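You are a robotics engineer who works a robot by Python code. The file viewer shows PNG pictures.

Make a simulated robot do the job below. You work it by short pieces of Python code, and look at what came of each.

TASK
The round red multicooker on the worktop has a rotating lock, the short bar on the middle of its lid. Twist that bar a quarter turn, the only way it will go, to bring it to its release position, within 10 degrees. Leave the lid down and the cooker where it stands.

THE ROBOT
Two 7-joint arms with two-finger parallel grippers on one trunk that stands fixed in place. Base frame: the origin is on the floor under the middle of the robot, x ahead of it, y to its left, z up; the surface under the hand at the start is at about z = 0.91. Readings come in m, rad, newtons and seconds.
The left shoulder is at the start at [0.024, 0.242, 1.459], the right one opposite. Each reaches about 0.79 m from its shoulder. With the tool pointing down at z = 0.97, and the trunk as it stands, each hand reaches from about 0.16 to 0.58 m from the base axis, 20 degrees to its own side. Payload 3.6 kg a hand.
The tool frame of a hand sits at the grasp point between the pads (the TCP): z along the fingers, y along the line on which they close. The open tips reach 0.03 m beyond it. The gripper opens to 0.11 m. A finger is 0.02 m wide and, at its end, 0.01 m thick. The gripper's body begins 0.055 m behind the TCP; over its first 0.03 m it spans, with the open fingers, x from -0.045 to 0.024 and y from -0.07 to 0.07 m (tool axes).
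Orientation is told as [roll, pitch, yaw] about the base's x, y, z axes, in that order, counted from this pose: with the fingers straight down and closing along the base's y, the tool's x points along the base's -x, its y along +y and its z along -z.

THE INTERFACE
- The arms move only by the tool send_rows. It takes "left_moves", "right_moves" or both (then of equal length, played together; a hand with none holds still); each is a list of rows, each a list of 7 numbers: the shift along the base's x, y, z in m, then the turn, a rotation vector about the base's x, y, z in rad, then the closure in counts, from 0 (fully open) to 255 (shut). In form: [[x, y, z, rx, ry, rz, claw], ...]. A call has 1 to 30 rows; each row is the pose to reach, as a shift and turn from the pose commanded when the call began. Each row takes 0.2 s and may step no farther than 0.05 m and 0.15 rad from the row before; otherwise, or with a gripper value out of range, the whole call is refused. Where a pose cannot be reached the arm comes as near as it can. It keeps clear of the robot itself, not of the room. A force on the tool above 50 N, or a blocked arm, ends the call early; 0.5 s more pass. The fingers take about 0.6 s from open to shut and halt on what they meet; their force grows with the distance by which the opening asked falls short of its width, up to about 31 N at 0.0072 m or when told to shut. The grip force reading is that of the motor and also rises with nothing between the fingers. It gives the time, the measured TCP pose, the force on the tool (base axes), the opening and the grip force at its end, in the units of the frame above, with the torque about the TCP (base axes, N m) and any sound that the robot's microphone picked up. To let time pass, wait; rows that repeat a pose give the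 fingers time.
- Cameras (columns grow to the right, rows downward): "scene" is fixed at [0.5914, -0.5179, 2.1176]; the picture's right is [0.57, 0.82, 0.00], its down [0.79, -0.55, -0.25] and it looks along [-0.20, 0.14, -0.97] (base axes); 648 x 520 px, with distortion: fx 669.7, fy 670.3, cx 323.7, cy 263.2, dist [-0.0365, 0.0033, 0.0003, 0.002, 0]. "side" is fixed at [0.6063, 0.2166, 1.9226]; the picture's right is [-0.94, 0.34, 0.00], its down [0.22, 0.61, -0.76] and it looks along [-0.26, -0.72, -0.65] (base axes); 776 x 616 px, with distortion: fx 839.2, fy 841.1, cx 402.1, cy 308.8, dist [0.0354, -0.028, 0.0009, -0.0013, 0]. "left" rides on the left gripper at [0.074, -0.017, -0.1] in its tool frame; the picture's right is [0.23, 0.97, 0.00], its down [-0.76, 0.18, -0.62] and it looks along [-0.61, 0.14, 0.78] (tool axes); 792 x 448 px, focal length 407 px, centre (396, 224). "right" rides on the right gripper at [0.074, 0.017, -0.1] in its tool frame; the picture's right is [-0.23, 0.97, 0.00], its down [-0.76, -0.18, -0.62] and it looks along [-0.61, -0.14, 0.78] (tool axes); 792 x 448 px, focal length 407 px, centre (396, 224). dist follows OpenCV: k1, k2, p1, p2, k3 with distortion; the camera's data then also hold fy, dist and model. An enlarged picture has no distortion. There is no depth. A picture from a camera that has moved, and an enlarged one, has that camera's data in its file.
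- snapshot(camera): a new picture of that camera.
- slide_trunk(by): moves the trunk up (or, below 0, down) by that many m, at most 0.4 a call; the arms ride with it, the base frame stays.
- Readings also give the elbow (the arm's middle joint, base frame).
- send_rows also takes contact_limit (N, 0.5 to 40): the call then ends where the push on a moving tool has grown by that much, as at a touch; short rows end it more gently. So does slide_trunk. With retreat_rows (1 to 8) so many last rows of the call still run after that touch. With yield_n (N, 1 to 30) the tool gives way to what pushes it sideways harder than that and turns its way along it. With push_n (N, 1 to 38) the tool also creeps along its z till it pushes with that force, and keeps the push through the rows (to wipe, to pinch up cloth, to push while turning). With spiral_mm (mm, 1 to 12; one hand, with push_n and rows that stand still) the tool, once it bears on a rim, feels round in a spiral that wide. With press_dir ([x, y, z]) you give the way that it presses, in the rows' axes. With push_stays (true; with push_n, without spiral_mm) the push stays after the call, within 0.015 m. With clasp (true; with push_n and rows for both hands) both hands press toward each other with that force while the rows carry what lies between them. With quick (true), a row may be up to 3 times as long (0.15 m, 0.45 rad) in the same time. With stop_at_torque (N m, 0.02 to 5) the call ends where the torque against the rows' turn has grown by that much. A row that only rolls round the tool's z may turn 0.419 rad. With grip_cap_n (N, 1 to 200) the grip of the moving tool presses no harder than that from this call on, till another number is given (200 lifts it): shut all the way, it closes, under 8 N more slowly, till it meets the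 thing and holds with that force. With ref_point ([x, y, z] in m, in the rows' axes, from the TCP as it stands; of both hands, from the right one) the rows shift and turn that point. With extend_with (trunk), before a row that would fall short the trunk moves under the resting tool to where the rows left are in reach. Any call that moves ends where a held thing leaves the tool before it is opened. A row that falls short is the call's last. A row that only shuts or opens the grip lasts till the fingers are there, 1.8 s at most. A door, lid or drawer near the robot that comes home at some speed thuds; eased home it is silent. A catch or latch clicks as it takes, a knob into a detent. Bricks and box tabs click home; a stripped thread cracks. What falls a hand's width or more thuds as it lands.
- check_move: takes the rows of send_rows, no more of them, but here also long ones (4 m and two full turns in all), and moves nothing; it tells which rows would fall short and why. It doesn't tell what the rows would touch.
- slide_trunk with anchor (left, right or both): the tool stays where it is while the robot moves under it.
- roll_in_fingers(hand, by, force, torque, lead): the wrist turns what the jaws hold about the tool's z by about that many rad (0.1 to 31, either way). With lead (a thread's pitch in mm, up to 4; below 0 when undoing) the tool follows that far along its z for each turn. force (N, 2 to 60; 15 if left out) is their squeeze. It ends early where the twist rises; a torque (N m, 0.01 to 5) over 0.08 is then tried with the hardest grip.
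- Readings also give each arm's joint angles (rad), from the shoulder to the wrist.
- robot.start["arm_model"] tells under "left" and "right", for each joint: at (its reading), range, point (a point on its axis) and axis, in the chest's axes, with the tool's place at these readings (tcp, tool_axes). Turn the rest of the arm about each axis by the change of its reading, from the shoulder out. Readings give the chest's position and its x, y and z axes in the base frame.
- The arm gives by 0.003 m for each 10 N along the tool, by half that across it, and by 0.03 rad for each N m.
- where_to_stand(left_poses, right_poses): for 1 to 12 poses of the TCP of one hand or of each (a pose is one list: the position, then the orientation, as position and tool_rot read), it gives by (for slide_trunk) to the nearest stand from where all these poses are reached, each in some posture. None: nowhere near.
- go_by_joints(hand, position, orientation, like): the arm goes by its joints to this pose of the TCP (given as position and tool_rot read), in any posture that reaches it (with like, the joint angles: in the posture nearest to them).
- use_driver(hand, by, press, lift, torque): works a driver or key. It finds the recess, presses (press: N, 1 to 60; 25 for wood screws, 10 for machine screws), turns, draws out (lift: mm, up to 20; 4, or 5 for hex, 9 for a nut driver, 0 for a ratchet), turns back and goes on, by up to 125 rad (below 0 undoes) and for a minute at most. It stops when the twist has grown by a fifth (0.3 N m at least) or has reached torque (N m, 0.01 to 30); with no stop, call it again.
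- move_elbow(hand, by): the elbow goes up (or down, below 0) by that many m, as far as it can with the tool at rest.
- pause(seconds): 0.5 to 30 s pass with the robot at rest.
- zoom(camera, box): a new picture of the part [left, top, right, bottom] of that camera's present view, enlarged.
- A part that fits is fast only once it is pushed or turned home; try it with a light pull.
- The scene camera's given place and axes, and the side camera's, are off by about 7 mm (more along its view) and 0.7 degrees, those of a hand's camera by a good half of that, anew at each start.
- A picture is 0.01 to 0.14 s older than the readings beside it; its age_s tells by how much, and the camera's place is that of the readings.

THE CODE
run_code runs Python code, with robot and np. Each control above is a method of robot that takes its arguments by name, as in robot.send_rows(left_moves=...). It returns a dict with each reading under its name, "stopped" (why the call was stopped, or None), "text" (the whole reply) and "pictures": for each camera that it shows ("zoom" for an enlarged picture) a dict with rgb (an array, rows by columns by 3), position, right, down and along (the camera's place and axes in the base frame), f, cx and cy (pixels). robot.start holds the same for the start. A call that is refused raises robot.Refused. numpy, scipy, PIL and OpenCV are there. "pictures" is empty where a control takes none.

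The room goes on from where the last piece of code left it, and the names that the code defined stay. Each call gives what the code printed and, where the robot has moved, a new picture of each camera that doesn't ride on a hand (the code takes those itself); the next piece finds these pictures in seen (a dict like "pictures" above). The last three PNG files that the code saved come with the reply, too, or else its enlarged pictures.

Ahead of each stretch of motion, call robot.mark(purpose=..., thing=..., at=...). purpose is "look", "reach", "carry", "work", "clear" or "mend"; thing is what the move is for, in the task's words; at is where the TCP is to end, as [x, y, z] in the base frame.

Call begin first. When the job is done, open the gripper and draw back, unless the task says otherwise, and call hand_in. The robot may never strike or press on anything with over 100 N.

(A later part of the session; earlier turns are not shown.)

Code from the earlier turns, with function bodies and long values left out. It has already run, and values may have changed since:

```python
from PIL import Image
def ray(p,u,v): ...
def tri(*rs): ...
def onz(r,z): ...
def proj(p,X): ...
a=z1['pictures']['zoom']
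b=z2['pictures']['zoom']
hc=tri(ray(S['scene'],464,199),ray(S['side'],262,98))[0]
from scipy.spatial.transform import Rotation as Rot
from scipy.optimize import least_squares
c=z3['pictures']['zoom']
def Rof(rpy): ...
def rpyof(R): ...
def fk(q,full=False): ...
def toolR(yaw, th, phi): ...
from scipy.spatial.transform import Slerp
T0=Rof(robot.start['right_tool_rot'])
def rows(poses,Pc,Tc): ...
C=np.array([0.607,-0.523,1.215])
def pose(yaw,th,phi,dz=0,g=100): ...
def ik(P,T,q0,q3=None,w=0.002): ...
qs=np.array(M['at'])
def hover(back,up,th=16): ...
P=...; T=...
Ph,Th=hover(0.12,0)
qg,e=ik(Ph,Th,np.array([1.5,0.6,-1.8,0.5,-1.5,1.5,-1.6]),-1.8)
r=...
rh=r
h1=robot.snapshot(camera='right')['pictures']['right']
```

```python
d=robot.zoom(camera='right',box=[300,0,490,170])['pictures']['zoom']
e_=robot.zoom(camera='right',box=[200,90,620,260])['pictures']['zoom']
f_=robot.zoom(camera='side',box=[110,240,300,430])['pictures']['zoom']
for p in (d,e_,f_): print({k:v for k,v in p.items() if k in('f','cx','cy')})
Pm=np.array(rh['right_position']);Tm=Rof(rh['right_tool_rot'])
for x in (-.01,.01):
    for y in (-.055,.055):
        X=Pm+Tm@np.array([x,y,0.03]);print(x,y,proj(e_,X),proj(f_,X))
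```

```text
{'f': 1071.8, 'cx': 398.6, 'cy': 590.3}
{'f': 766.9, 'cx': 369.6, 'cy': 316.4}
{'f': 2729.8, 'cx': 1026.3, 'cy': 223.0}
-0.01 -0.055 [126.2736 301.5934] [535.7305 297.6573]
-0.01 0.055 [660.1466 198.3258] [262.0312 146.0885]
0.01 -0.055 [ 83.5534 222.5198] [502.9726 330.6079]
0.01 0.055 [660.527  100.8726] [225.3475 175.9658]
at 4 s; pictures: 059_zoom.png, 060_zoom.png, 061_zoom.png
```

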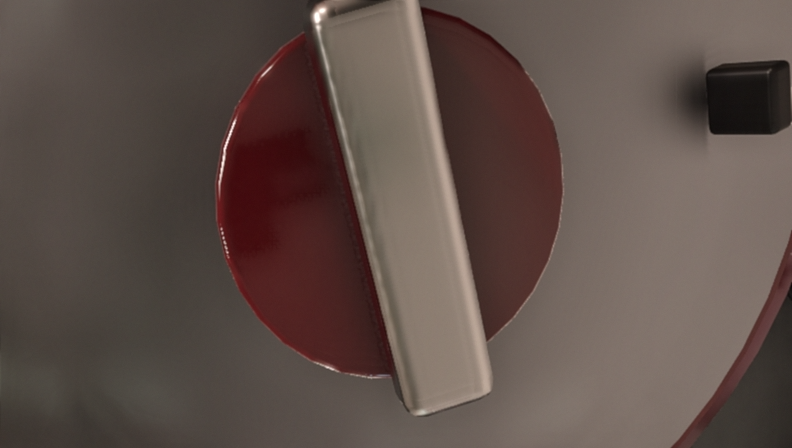

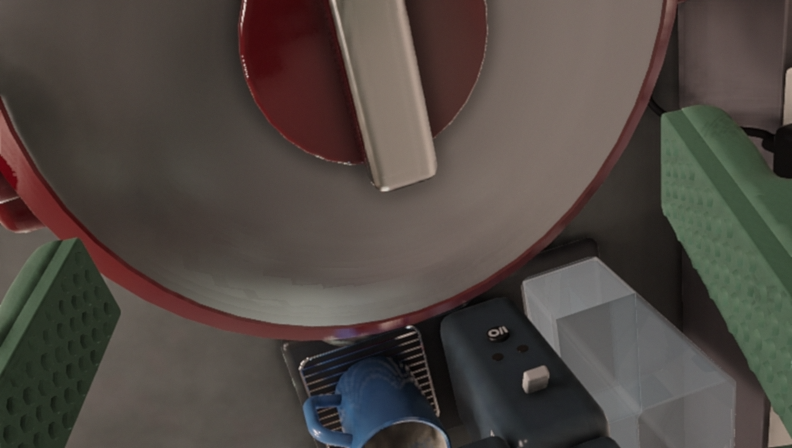

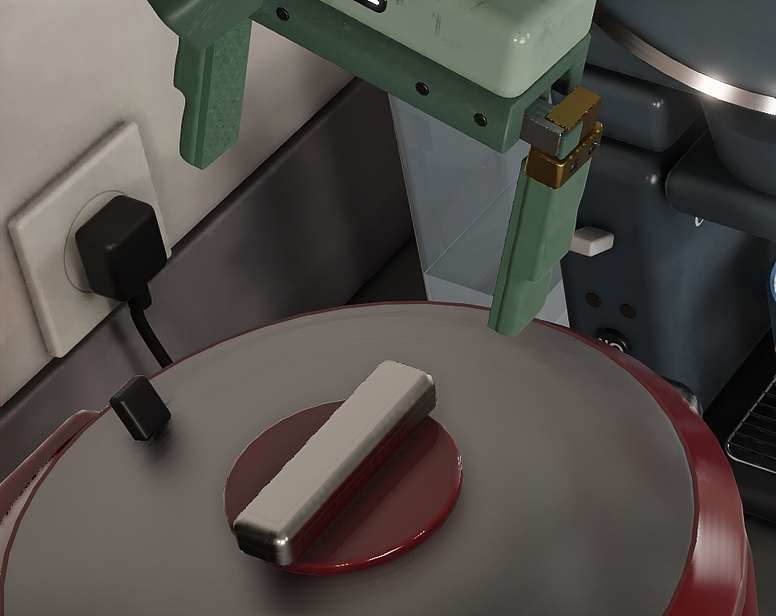

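```python
def adj(p,dx,T=None):
    dp,dr=dx[:3],dx[3:]
    if T is not None: dp,dr=T@dp,T@dr
    R=Rot.from_rotvec(dr).as_matrix();q=dict(p)
    q['position']=p['position']+dp
    for k in('right','down','along'): q[k]=R@p[k]
    return q
disc={'a':[(325,97),(250,120),(200,170),(400,118),(465,195),(177,295),(215,368),(320,415),(400,393),(450,345)],
      'b':[(180,350),(215,272),(285,218),(350,199),(530,241),(557,300)],
      'c':[(290,109),(370,99),(460,120),(530,175),(552,230),(280,302),(350,329)],
      'd':[(216,205),(240,100),(290,42),(470,23),(535,85),(563,185),(540,280),(500,330),(360,378),(300,356),(240,285)]}
# top face corners (s along bar, t across toward the robot)
cor={'a':{(-1,1):(172,190),(1,1):(492,246),(1,-1):(480,316),(-1,-1):(162,259)},
     'b':{(-1,1):(503,156),(1,1):(273,417),(1,-1):(201,391),(-1,-1):(437,136)},
     'c':{(-1,1):(207,191),(1,1):(552,321),(-1,-1):(177,239)},
     'd':{(-1,1):(417,409),(1,1):(321,15),(-1,-1):(488,389)}}
tips_e={(-1,-1):(120,312),(1,-1):(78,238),(-1,1):(662,203),(1,1):(661,115)}
tips_f={(1,1):(203,168),(-1,1):(239,138),(1,-1):(487,324)}
def res(x):
    cx,cy,zt,zd,ang,L,W,Rd,hw,tz=x[:10];ds,dd,dh=x[10:16],x[16:22],x[22:28]
    cams={'a':adj(a,ds),'b':adj(b,dd),'c':adj(c,dh,T0),'d':adj(d,dh,Tm)}
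    r=[];u=np.array([np.cos(ang),np.sin(ang),0]);v=np.array([-u[1],u[0],0])
    for k,p in cams.items():
        sg=0.0012 if k=='c' else 0.0007
        for uv in disc[k]:
            X=onz(ray(p,*uv),zd);r.append((np.hypot(X[0]-cx,X[1]-cy)-Rd)/sg)
        for (s,t),uv in cor[k].items():
            X=np.array([cx,cy,zt])+s*L*u+t*W*v;o,dr=ray(p,*uv);r+=list(np.cross(X-o,dr)/sg)
    for p,tp,sg in((adj(e_,dh,Tm),tips_e,0.0005),(adj(f_,dd),tips_f,0.0015)):
        for (s,t),uv in tp.items():
            X=Pm+Tm@np.array([s*hw,t*0.055,tz]);o,dr=ray(p,*uv);r+=list(np.cross(X-o,dr)/sg)
    r+=[(tz-0.03)/0.002]
    for dx,sp,sr in((ds,.005,.008),(dd,.005,.008),(dh,.0025,.0045)): r+=list(dx[:3]/sp)+list(dx[3:]/sr)
    return np.array(r)
x0=np.r_[0.607,-0.523,1.225,1.206,np.pi/4,0.044,0.009,0.045,0.009,0.03,np.zeros(18)]
s=least_squares(res,x0,x_scale=0.001);X=s.x
sd=np.sqrt(np.diag(np.linalg.inv(s.jac.T@s.jac)))
print(X[:10],np.degrees(X[4]));print(sd[:10]);print(X[10:].reshape(3,6));print(np.sqrt(np.mean(s.fun**2)))
A=adj(a,X[10:16])
print('width',np.linalg.norm(onz(ray(A,335,209),X[2]-.003)-onz(ray(A,319,299),X[2]-.003)))
D=adj(d,X[22:28],Tm)
print('width',np.linalg.norm(onz(ray(D,358,210),X[2]-.002)-onz(ray(D,458,190),X[2]-.002)))
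```

```text
[ 0.6007 -0.5308  1.2127  1.195   0.7894  0.0453  0.0094  0.0434  0.0092  0.029 ] 45.22685987677552
[0.0005 0.0006 0.0023 0.0024 0.006  0.0003 0.0002 0.0002 0.0003 0.0016]
[[-0.0021 -0.0044  0.0035 -0.0063  0.0079 -0.0018]
 [-0.0017 -0.0018  0.0024  0.0072 -0.0013 -0.007 ]
 [-0.0001  0.0022  0.0017  0.0067  0.0045  0.0097]]
0.617591686269675
width 0.024707049261611547
width 0.023877093330997846
at 4 s; pictures: none, as the robot has not moved
```

```python
C=np.array([0.6007,-0.5308,1.205])
for th in (13,14,15,16):
    for dr in (1,-1):
        ps=[pose(-135,th,154,0.04),pose(-135,th,154)]+[pose(-135+dr*k,th,154) for k in (15,30,45,60,70,80,90,95)]
        r=robot.check_move(right_moves=rows(ps,Ph,Th));print(th,dr,r['text'])
```

```text
13 1 every row is in reach
13 -1 every row is in reach
14 1 every row is in reach
14 -1 every row is in reach
15 1 every row is in reach
15 -1 every row is in reach
16 1 every row is in reach
16 -1 every row is in reach
at 4 s; pictures: scene, side
```

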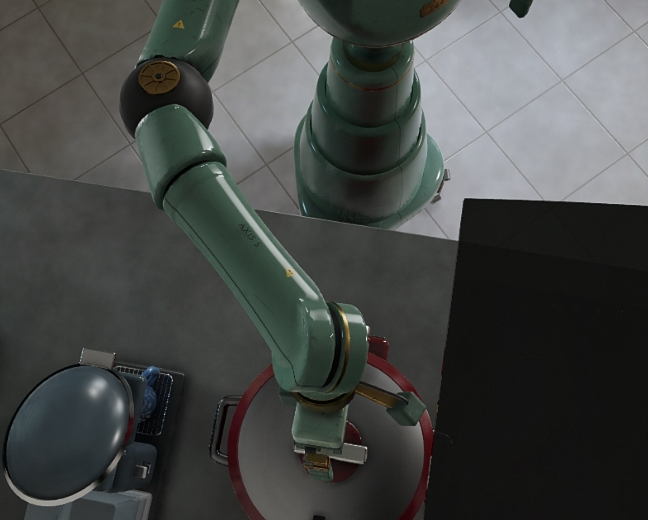

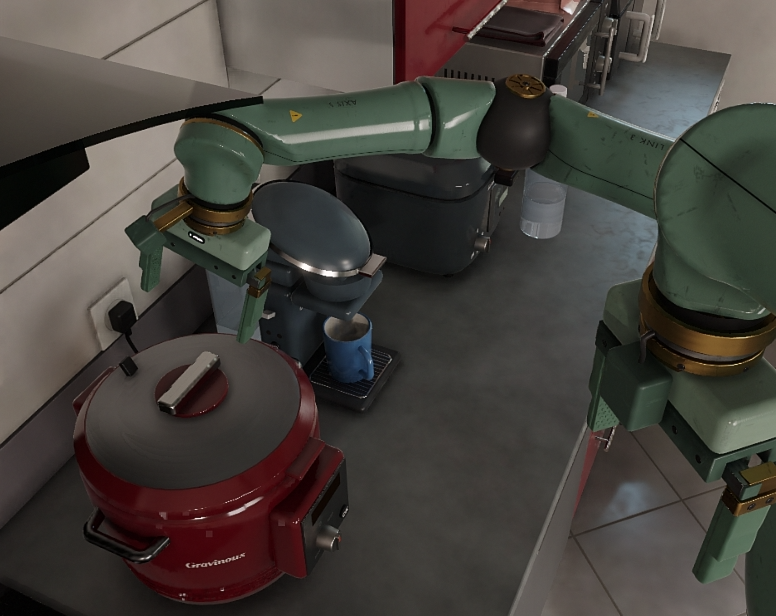

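```python
TH,PHI=14,154
def line(Pa,Ta,Pb,Tb,ga,gb,n):
    sl=Slerp([0,1],Rot.from_matrix([Ta,Tb]));out=[]
    for i in range(1,n+1):
        s=i/n;s=s*s*(3-2*s)
        out.append((Pa+(Pb-Pa)*s,sl(s).as_matrix(),round(ga+(gb-ga)*min(1,i/(n-1)))))
    return out
Pg,Tg,_=pose(-135,TH,PHI)
P2=Pg-0.035*Tg[:,2]
robot.mark(purpose='reach',thing='lock bar on the multicooker lid',at=[float(v) for v in P2])
r2=robot.send_rows(right_moves=rows(line(Ph,Th,P2,Tg,0,150,6),Ph,Th))
print(r2['text']);print(P2,rpyof(Tg))
g_=robot.zoom(camera='right',box=[230,20,570,290])['pictures']['zoom']
h_=robot.zoom(camera='side',box=[130,315,260,435])['pictures']['zoom']
```

```text
t: 6.5
left_position: [0.3449, -0.0425, 1.5179]
left_tool_rot: [-0.002, 0.002, 0.001]
left_wrist_force: [0.4, 0.2, 0.2]
left_torque: [0.02, -0.02, 0.0]
left_width: 0.1102
left_finger_force: 0.1
left_joint angles: [2.258, 0.066, -1.593, 1.407, -1.618, 2.094, -2.477]
left_elbow: [0.2676, 0.2335, 1.652]
right_position: [0.5874, -0.5242, 1.2649]
right_tool_rot: [0.239, 0.077, -2.333]
right_wrist_force: [0.5, 1.1, 0.5]
right_torque: [0.01, 0.03, -0.04]
right_width: 0.0449
right_finger_force: 0.1
right_joint angles: [1.632, 0.801, -1.749, 0.707, -1.97, 1.513, -1.325]
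right_elbow: [0.2623, -0.4484, 1.4631]
right joints allow a turn about the tool's z of: [4.363, -1.571]
trunk travel left (down, up): [-0.573, 0.19]
chest position: [0.0048, -0.0009, 1.4567]
chest axes: [[0.9999, 0.0, -0.0113], [0.0, 1.0, 0.0002], [0.0113, -0.0002, 0.9999]]
[ 0.5872 -0.5242  1.2652] [ 0.2322  0.0767 -2.3381]
at 7 s; pictures: scene, side, 072_zoom.png, 073_zoom.png
```

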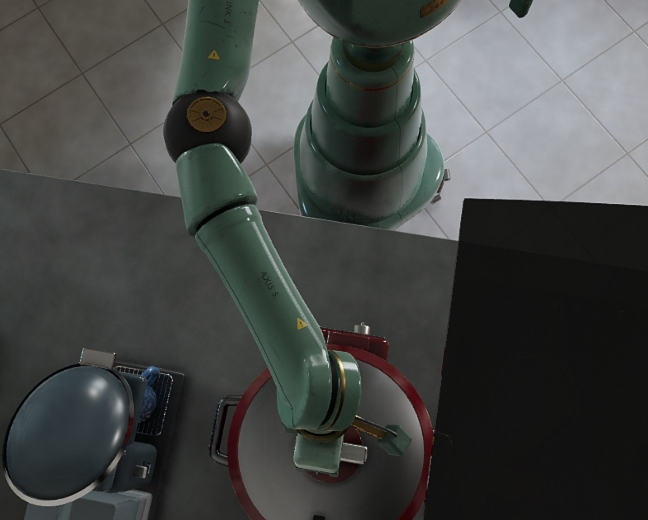

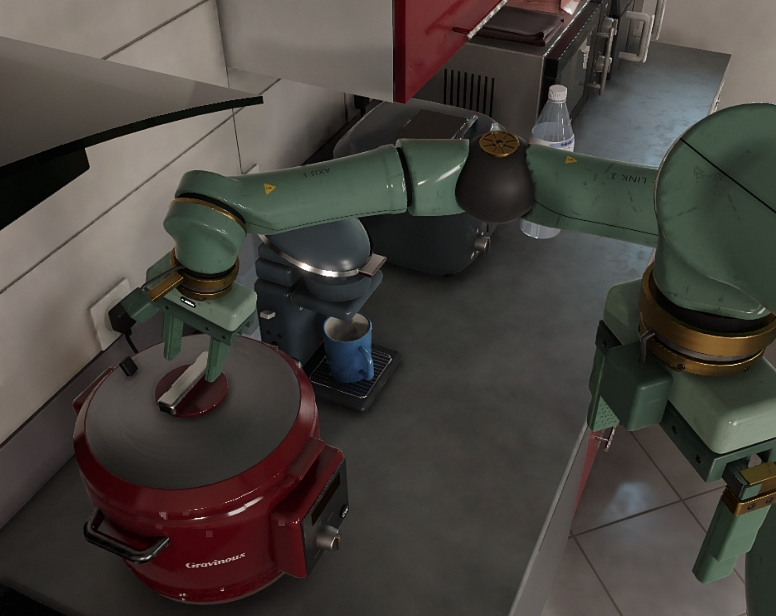

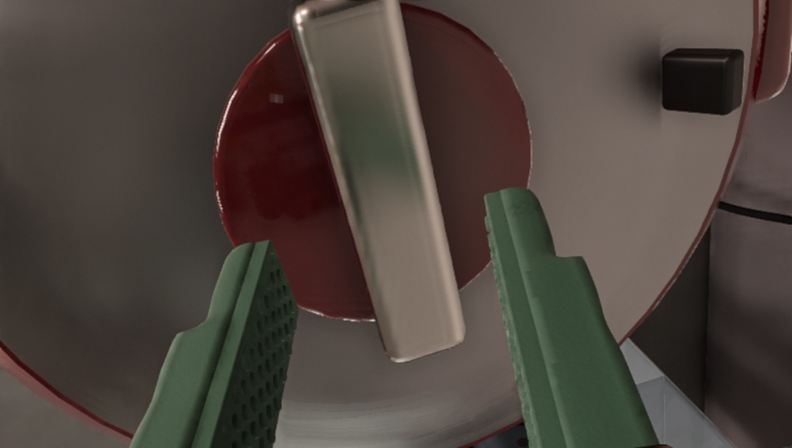

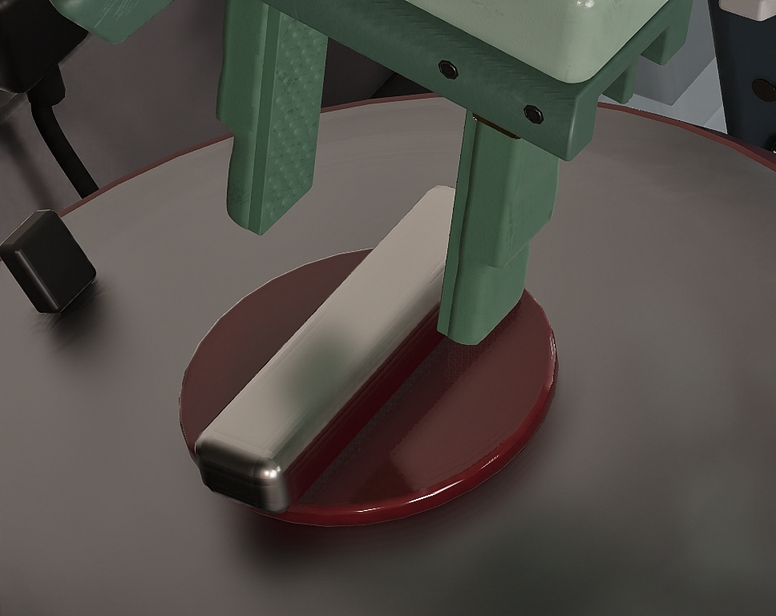

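```python
Pm2=np.array(r2['right_position']);Tm2=Rof(r2['right_tool_rot'])
disc['g']=[(213,165),(232,93),(280,35),(430,9),(495,53),(526,110),(532,160),(475,279),(360,321),(310,312),(222,225)]
cor['g']={(-1,1):(396,357),(1,1):(303,17),(-1,-1):(460,338)}
tips_g={(-1,-1):(298,308),(1,-1):(270,240),(1,1):(484,195)}
tips_h={(1,1):(261,235),(-1,1):(313,186),(1,-1):(438,331)}
def res(x):
    cx,cy,zt,zd,ang,L,W,Rd,hw,tz=x[:10];ds,dd,dh=x[10:16],x[16:22],x[22:28]
    cams={'a':adj(a,ds),'b':adj(b,dd),'c':adj(c,dh,T0),'d':adj(d,dh,Tm),'g':adj(g_,dh,Tm2)}
    r=[];u=np.array([np.cos(ang),np.sin(ang),0]);v=np.array([-u[1],u[0],0])
    for k,p in cams.items():
        sg=0.0012 if k=='c' else 0.0007
        for uv in disc[k]:
            X=onz(ray(p,*uv),zd);r.append((np.hypot(X[0]-cx,X[1]-cy)-Rd)/sg)
        for (s,t),uv in cor[k].items():
            X=np.array([cx,cy,zt])+s*L*u+t*W*v;o,dr=ray(p,*uv);r+=list(np.cross(X-o,dr)/sg)
    for p,tp,sg,P,T,w in((adj(e_,dh,Tm),tips_e,0.0005,Pm,Tm,.055),(adj(f_,dd),tips_f,0.0012,Pm,Tm,.055),(cams['g'],tips_g,0.0005,Pm2,Tm2,.0225),(adj(h_,dd),tips_h,0.0008,Pm2,Tm2,.0225)):
        for (s,t),uv in tp.items():
            X=P+T@np.array([s*hw,t*w,tz]);o,dr=ray(p,*uv);r+=list(np.cross(X-o,dr)/sg)
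    r+=[(tz-0.03)/0.002]
    for dx,sp,sr in((ds,.005,.008),(dd,.005,.008),(dh,.0025,.0045)): r+=list(dx[:3]/sp)+list(dx[3:]/sr)
    return np.array(r)
s=least_squares(res,X,x_scale=0.001);X=s.x
sd=np.sqrt(np.diag(np.linalg.inv(s.jac.T@s.jac)))
print(X[:10],np.degrees(X[4]));print(sd[:10]);print(X[10:].reshape(3,6));print(np.sqrt(np.mean(s.fun**2)))
```

```text
[ 0.5999 -0.5306  1.2167  1.1996  0.7847  0.0447  0.0093  0.0428  0.0091  0.0275] 44.959088250607664
[0.0004 0.0004 0.0017 0.0018 0.0052 0.0002 0.0002 0.0002 0.0002 0.0015]
[[-0.0024 -0.0044 -0.0012 -0.0062  0.0083 -0.0042]
 [-0.0012 -0.0061 -0.002   0.0043 -0.0009 -0.0083]
 [ 0.0014  0.0025  0.0013  0.0058 -0.0034  0.0122]]
0.8254540982269711
at 7 s; pictures: none, as the robot has not moved
```

```python
C=np.array([0.6001,-0.5306,1.205])
Pg,Tg,_=pose(-135,TH,PHI)
Pa=Pg+[0,0,0.017]
ps=[(P2+(Pa-P2)*s,Tg,g) for s,g in((.25,155),(.5,162),(.75,162),(1,162))]+[(Pg+[0,0,dz],Tg,162) for dz in (0.0125,0.009,0.0065,0.005,0.0037,0.0025,0.0013,0,-0.0012,-0.0024,-0.0036)]
robot.mark(purpose='reach',thing='lock bar on the multicooker lid',at=[float(v) for v in Pg+[0,0,0.002]])
r3=robot.send_rows(right_moves=rows(ps,P2,Tg),contact_limit=3)
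def show(r): print('\n'.join(l for l in r['text'].split('\n') if not l.startswith(('left_','chest','trunk'))))
show(r3);print(Pg)
i_=robot.zoom(camera='right',box=[230,60,570,330])['pictures']['zoom']
j_=robot.zoom(camera='side',box=[130,325,260,445])['pictures']['zoom']
```

```text
t: 9.2
right_position: [0.5945, -0.5293, 1.2354]
right_tool_rot: [0.228, 0.075, -2.339]
right_wrist_force: [0.1, 0.3, 2.0]
right_torque: [0.03, 0.04, -0.01]
right_width: 0.0391
right_finger_force: 0.2
right_joint angles: [1.553, 0.721, -1.723, 0.536, -1.923, 1.464, -1.393]
right_elbow: [0.2784, -0.4279, 1.4476]
right joints allow a turn about the tool's z of: [4.363, -1.571]
stopped in row 11 (right hand): the force on the tool changed by as much as was asked; the commanded pose now lies on the row's line, as far along as the tool got
[ 0.5942 -0.5277  1.2312]
at 9 s; pictures: scene, side, 076_zoom.png, 077_zoom.png
```

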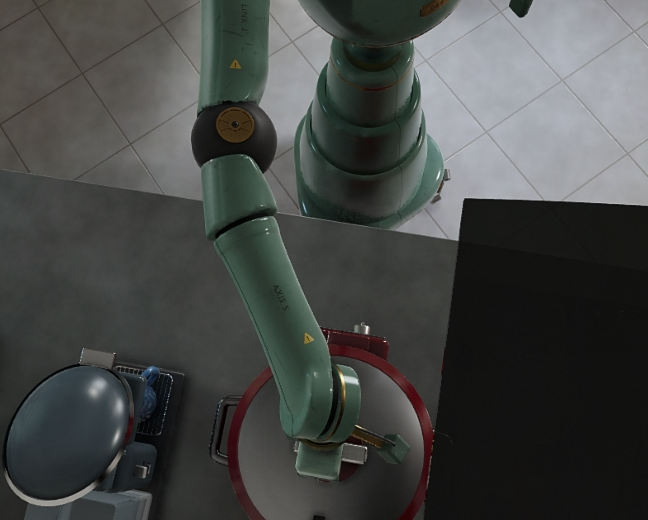

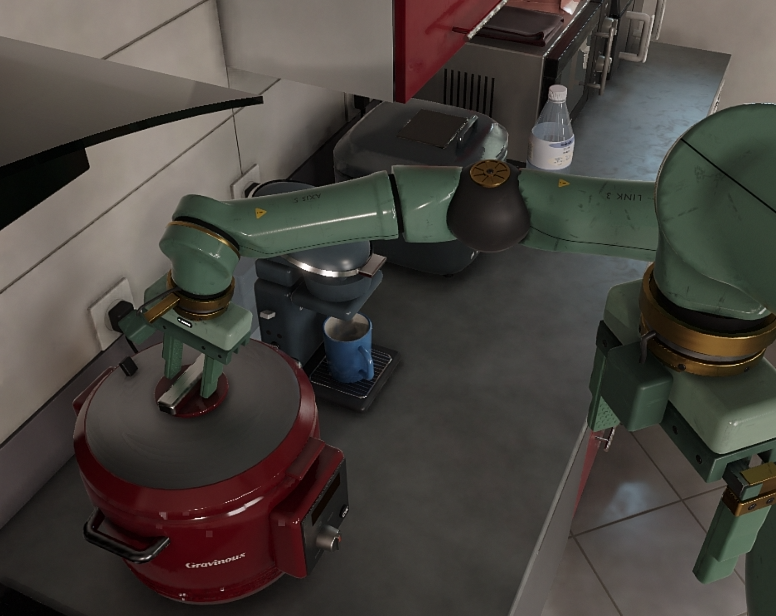

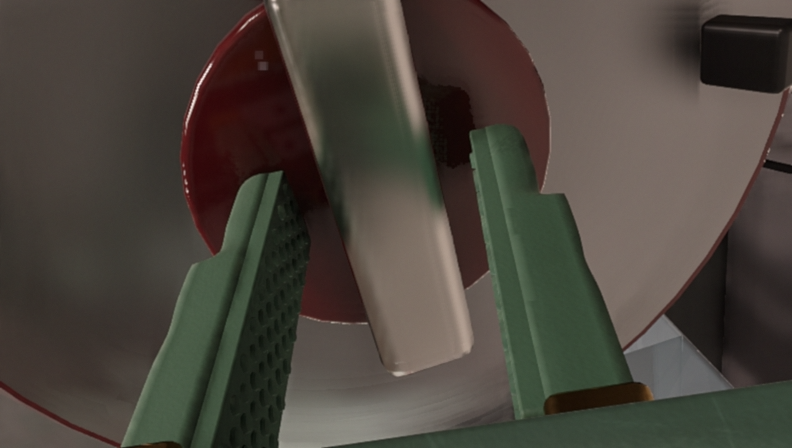

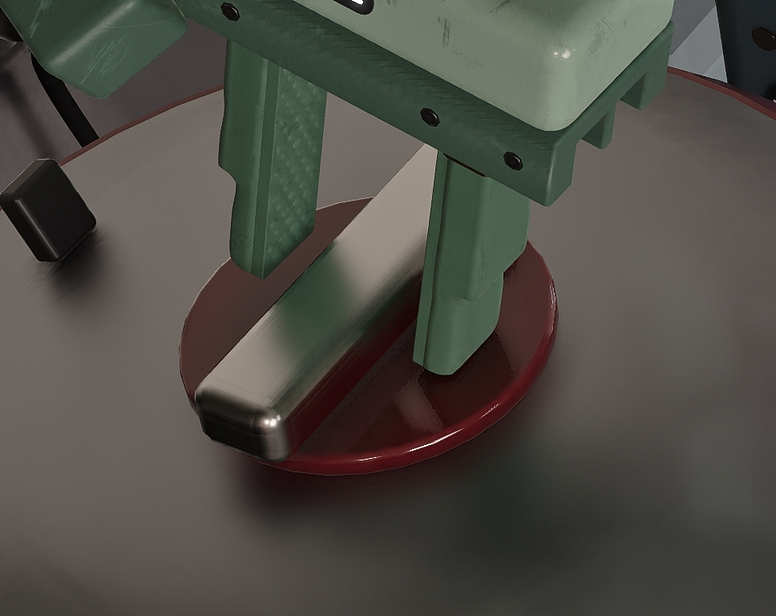

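```python
Pc=np.array([Pg[0],Pg[1],1.2352])
P4=Pc+[0,0,-0.0004]
robot.mark(purpose='reach',thing='lock bar on the multicooker lid',at=[float(v) for v in P4])
r4=robot.send_rows(right_moves=rows([(Pc,Tg,255),(P4,Tg,255),(P4,Tg,255),(P4,Tg,255)],Pc,Tg),grip_cap_n=20)
show(r4)
i_=robot.zoom(camera='right',box=[230,60,570,330])['pictures']['zoom']
j_=robot.zoom(camera='side',box=[130,325,260,445])['pictures']['zoom']
```

```text
t: 10.6
right_position: [0.5944, -0.5287, 1.2358]
right_tool_rot: [0.23, 0.077, -2.338]
right_wrist_force: [2.4, -1.5, 0.6]
right_mean force: [1.74, -1.67, 0.32]
right_torque: [0.05, 0.02, 0.0]
right_width: 0.0264
right_finger_force: 18.5
right_joint angles: [1.555, 0.73, -1.723, 0.555, -1.927, 1.461, -1.379]
right_elbow: [0.2734, -0.429, 1.4485]
right joints allow a turn about the tool's z of: [4.363, -1.571]
at 11 s; pictures: scene, side, 080_zoom.png, 081_zoom.png
```

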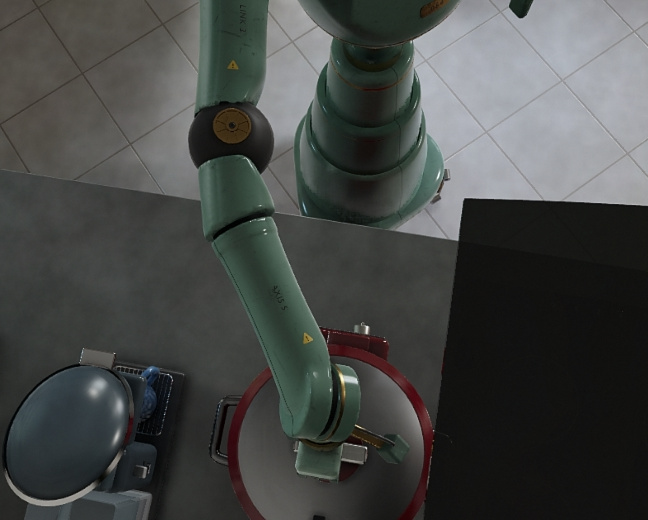

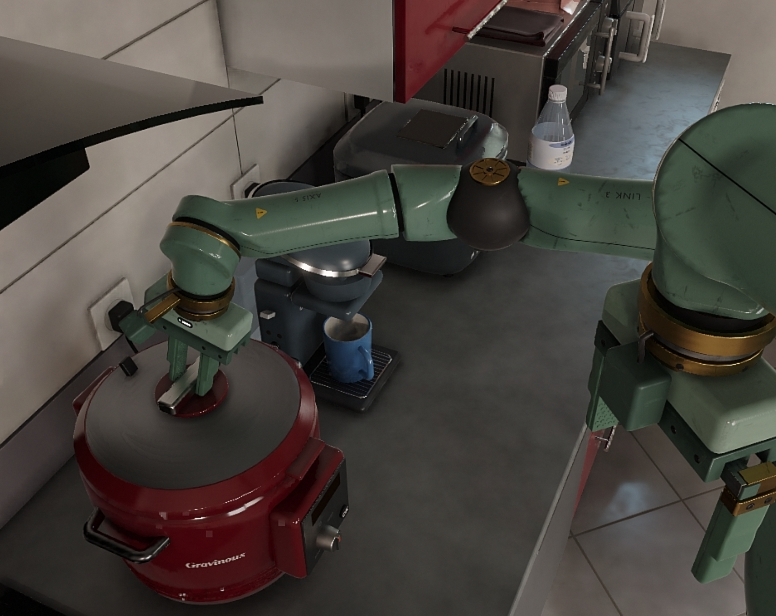

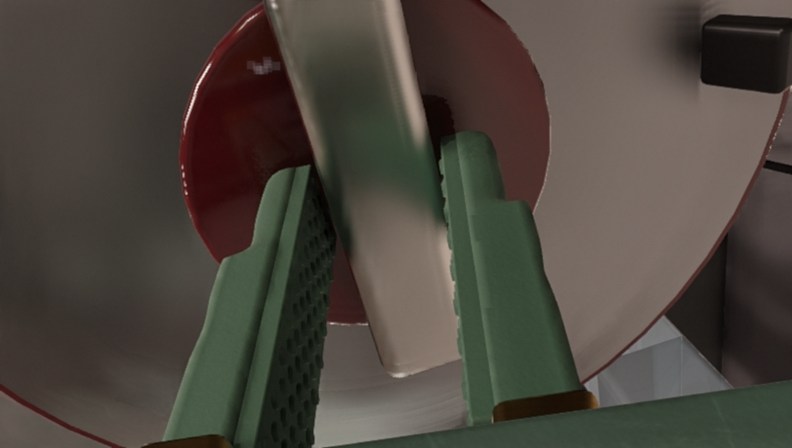

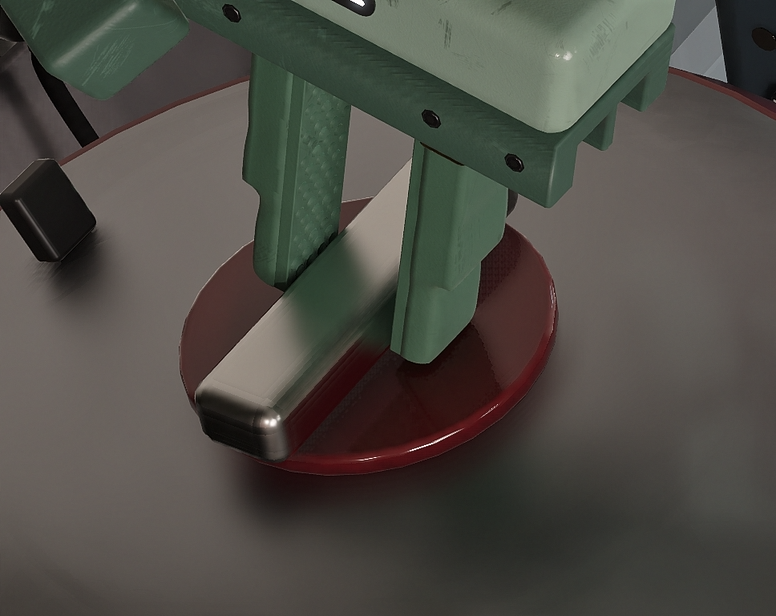

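```python
P5=P4+[0.0004,-0.0004,0]
robot.mark(purpose='work',thing='lock bar on the multicooker lid',at=[float(v) for v in P5])
ps=[(P5,toolR(-135+k,TH,PHI),255) for k in (1.5,3,5,7,9.5,12,15)]
r5=robot.send_rows(right_moves=rows(ps,P4,Tg),stop_at_torque=0.35)
show(r5)
i_=robot.zoom(camera='right',box=[230,60,570,330])['pictures']['zoom']
j_=robot.zoom(camera='side',box=[130,325,260,445])['pictures']['zoom']
```

```text
t: 11.4
right_position: [0.5946, -0.5288, 1.236]
right_tool_rot: [0.219, 0.077, -2.34]
right_wrist_force: [1.6, -1.9, -0.1]
right_torque: [0.1, 0.06, -0.19]
right_width: 0.0264
right_finger_force: 18.5
right_joint angles: [1.553, 0.712, -1.723, 0.515, -1.918, 1.477, -1.41]
right_elbow: [0.28, -0.4231, 1.4483]
right joints allow a turn about the tool's z of: [4.363, -1.571]
stopped in row 3 (right hand): the torque grew by the amount asked; the commanded pose is now the measured one
at 11 s; pictures: scene, side, 084_zoom.png, 085_zoom.png
```

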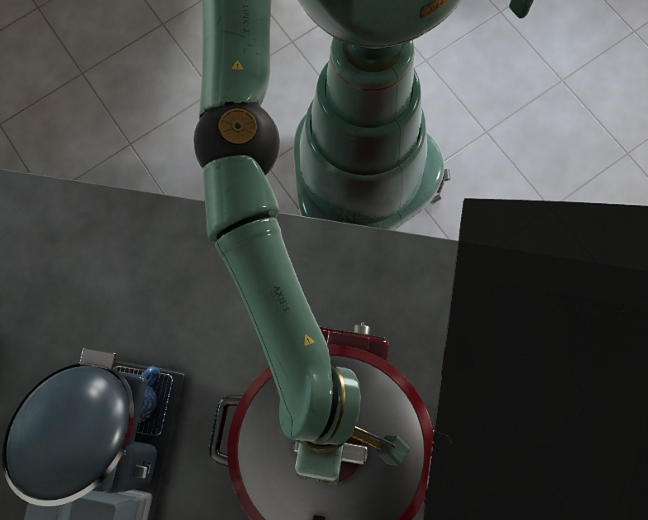

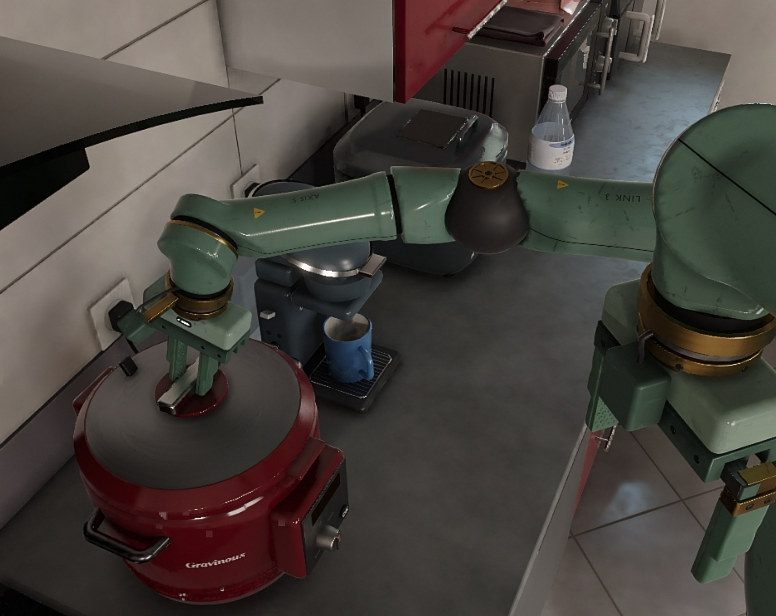

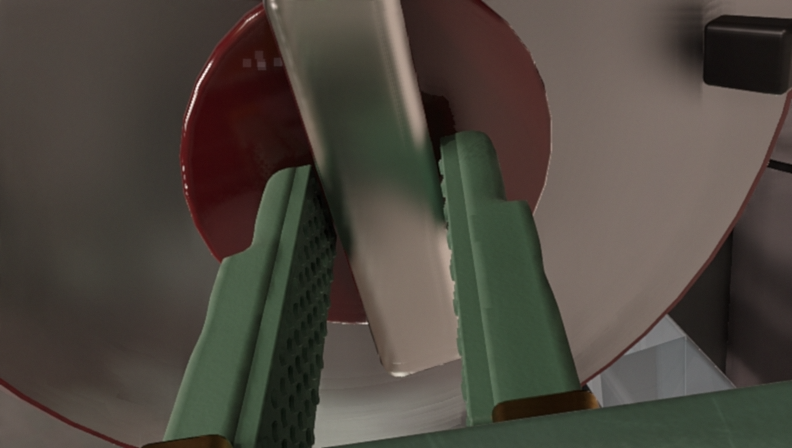

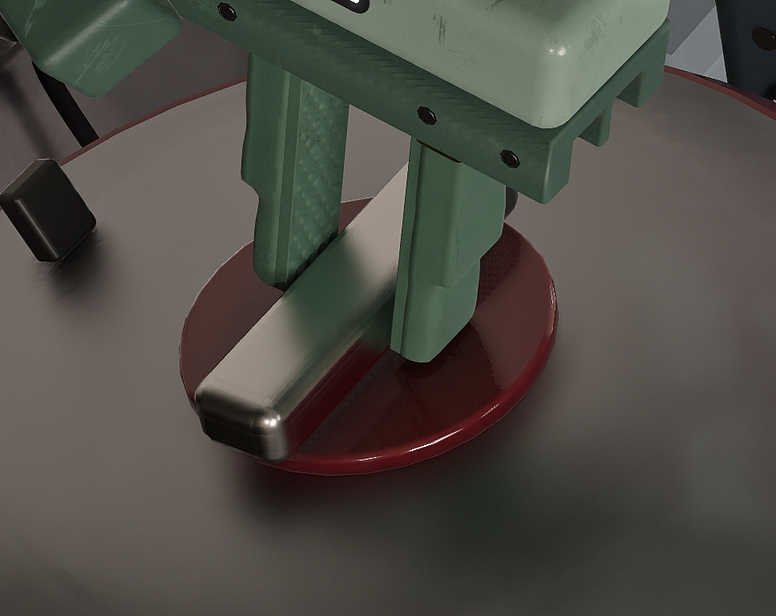

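```python
Pc=np.array(r5['right_position']);Tc=Rof(r5['right_tool_rot'])
P6=np.array([0.5946,-0.5285,1.2353])
robot.mark(purpose='work',thing='lock bar on the multicooker lid',at=[float(v) for v in P6])
ps=[(P6,toolR(-135-k,TH,PHI),255) for k in (1.5,3,5,7,9.5,12,15)]
r6=robot.send_rows(right_moves=rows(ps,Pc,Tc),stop_at_torque=0.55)
show(r6)
i_=robot.zoom(camera='right',box=[230,60,570,330])['pictures']['zoom']
j_=robot.zoom(camera='side',box=[130,325,260,445])['pictures']['zoom']
```

```text
t: 13.1
right_position: [0.5954, -0.5279, 1.2367]
right_tool_rot: [0.21, 0.132, -2.584]
right_wrist_force: [-1.2, 0.0, 3.4]
right_torque: [0.11, 0.1, 0.09]
right_width: 0.0262
right_finger_force: 17.7
right_joint angles: [1.552, 0.728, -1.71, 0.552, -1.937, 1.459, -1.129]
right_elbow: [0.2768, -0.428, 1.4448]
right joints allow a turn about the tool's z of: [4.189, -1.92]
at 13 s; pictures: scene, side, 088_zoom.png, 089_zoom.png
```

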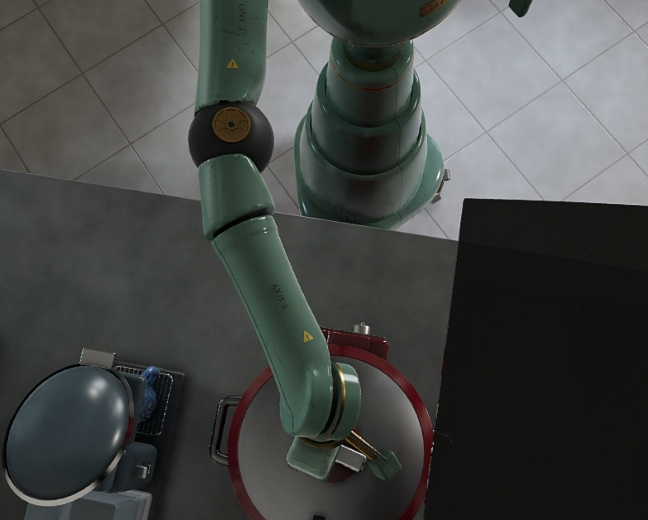

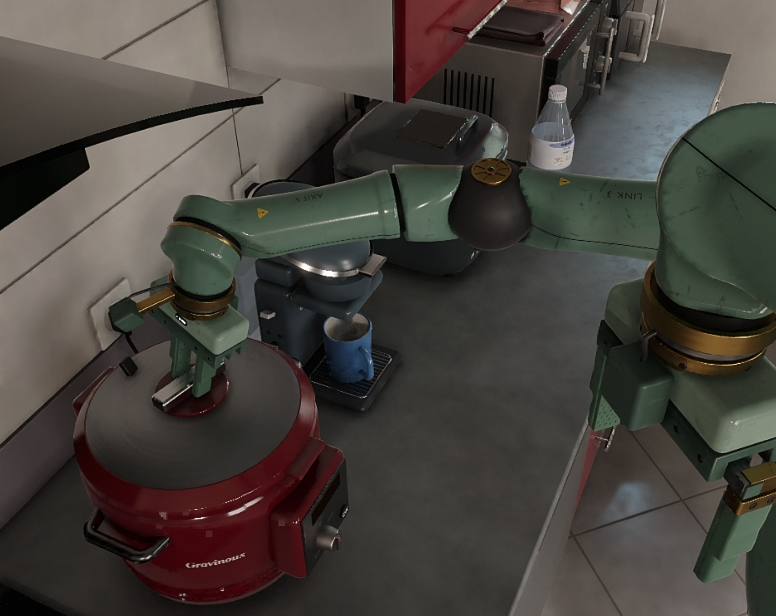

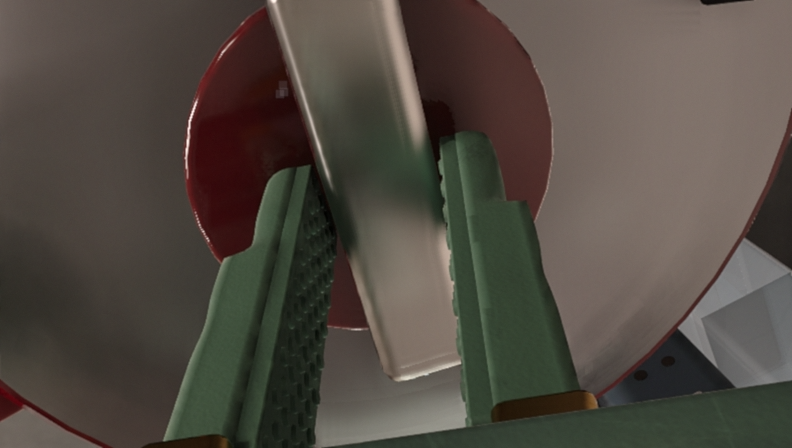

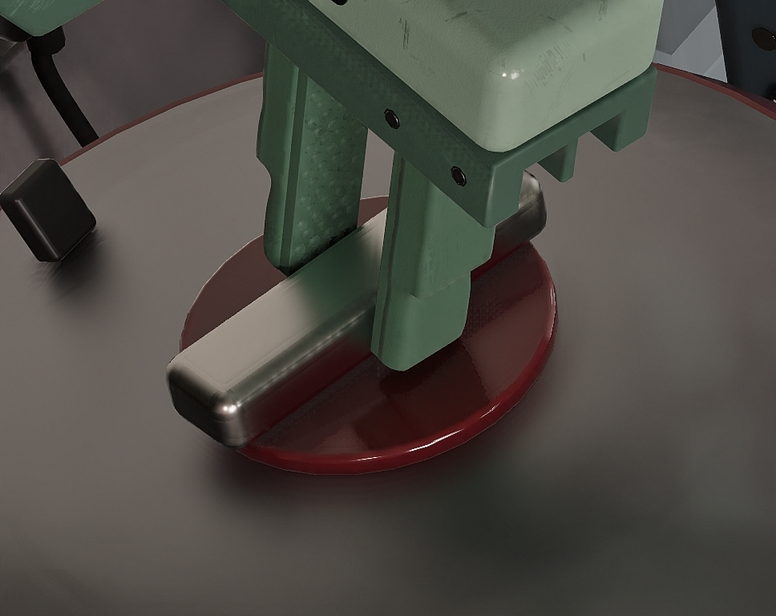

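```python
Tc=toolR(-150,TH,PHI)
P7=P6+[0,0,0.0005]
robot.mark(purpose='work',thing='lock bar on the multicooker lid',at=[float(v) for v in P7])
ks=(19,25,32,39,46,53,60,67,73,78,82,85,87.5,89.5,91)
ps=[(P7,toolR(-135-k,TH,PHI),255) for k in ks]
r7=robot.send_rows(right_moves=rows(ps,P6,Tc),stop_at_torque=0.35)
show(r7)
T=Rof(r7['right_tool_rot']);print('closing axis azimuth',np.degrees(np.arctan2(T[1,1],T[0,1])))
i_=robot.zoom(camera='right',box=[200,0,600,330])['pictures']['zoom']
j_=robot.zoom(camera='side',box=[130,325,260,445])['pictures']['zoom']
k_=robot.zoom(camera='scene',box=[270,395,390,505])['pictures']['zoom']
```

```text
t: 16.4
right_position: [0.5945, -0.5268, 1.2353]
right_tool_rot: [-0.066, 0.227, 2.338]
right_wrist_force: [0.0, 2.3, -0.3]
right_torque: [-0.22, 0.09, 0.31]
right_width: 0.0243
right_finger_force: 18.0
right_joint angles: [1.534, 0.717, -1.655, 0.539, -2.005, 1.494, 0.195]
right_elbow: [0.2783, -0.4247, 1.4448]
right joints allow a turn about the tool's z of: [2.793, -3.142]
heard: click
closing axis azimuth -135.19024025750028
at 16 s; pictures: scene, side, 092_zoom.png, 093_zoom.png, 094_zoom.png
```

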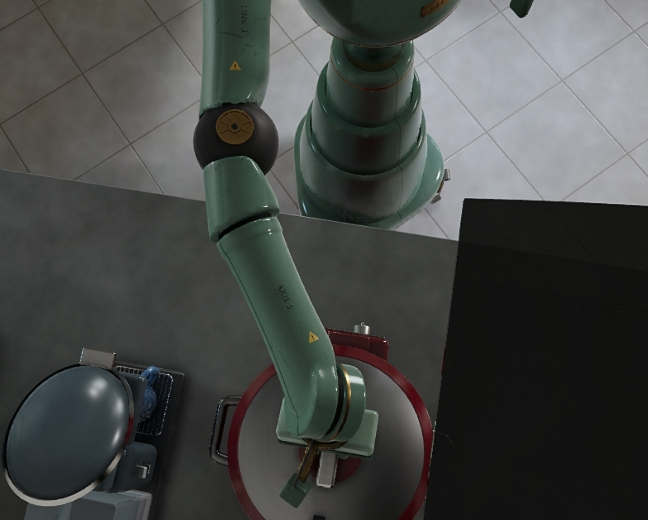

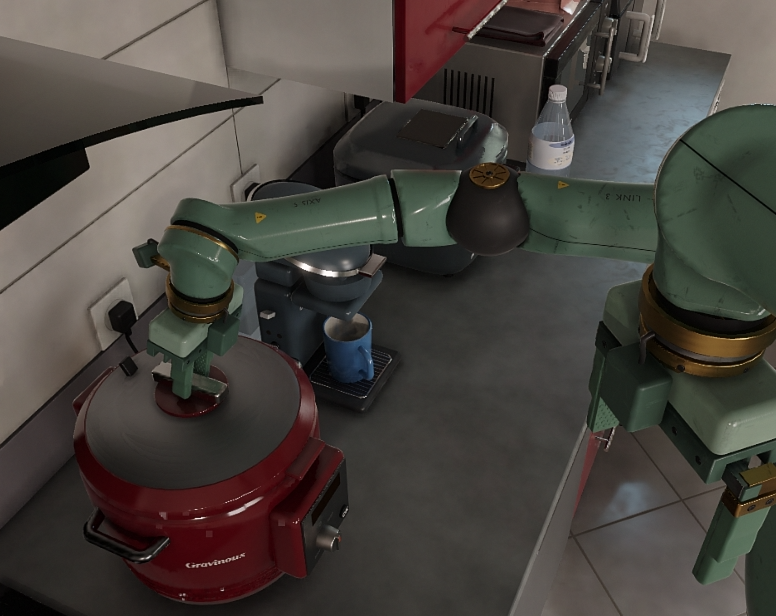

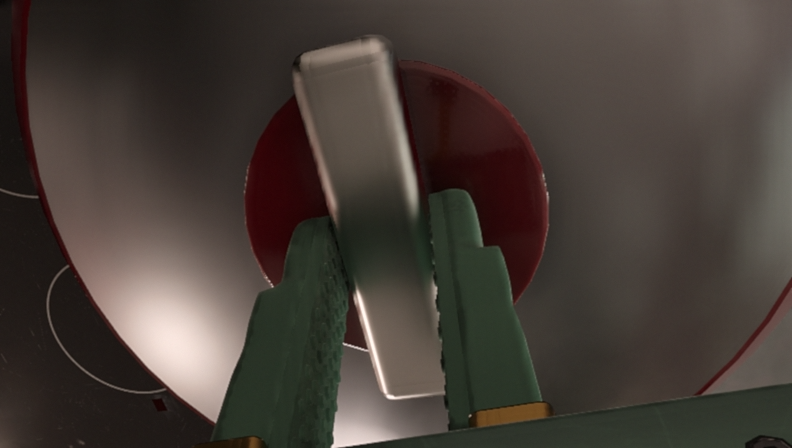

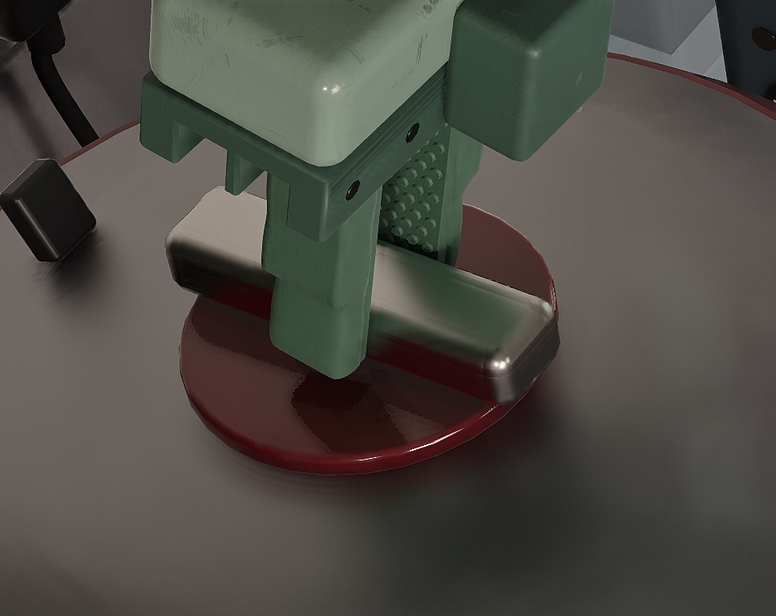

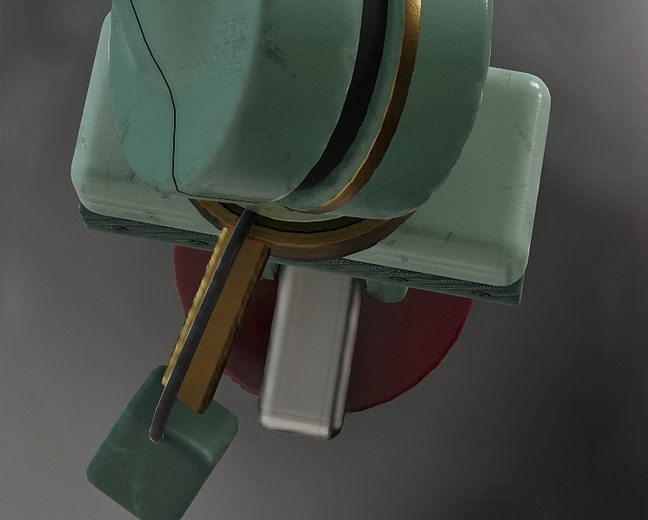

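```python
Tc=toolR(-135-91,TH,PHI)
Pu=P7-0.04*Tc[:,2];Pe=np.array([0.525,-0.500,1.350])
ps=[(P7,Tc,120),(P7,Tc,60)]
for s in (0.08,0.22,0.42,0.62,0.8,0.93,1.0):
    Q=P7-0.09*Tc[:,2]
    ps.append(((1-s)**2*P7+2*s*(1-s)*Q+s*s*Pe,Tc,0))
robot.mark(purpose='clear',thing='lock bar on the multicooker lid',at=[float(v) for v in Pe])
r8=robot.send_rows(right_moves=rows(ps,P7,Tc))
show(r8)
k_=robot.zoom(camera='scene',box=[270,395,390,505])['pictures']['zoom']
j_=robot.zoom(camera='side',box=[130,325,260,445])['pictures']['zoom']
l_=robot.zoom(camera='side',box=[40,300,380,616])['pictures']['zoom']
```

```text
t: 19.2
right_position: [0.5237, -0.4995, 1.35]
right_tool_rot: [-0.077, 0.227, 2.326]
right_wrist_force: [-0.5, -0.7, -0.4]
right_torque: [0.03, 0.01, -0.04]
right_width: 0.1096
right_finger_force: 0.1
right_joint angles: [1.85, 1.059, -1.737, 1.241, -2.175, 1.794, 0.421]
right_elbow: [0.1982, -0.4968, 1.5033]
right joints allow a turn about the tool's z of: [2.793, -3.491]
at 19 s; pictures: scene, side, 097_zoom.png, 098_zoom.png, 099_zoom.png
```

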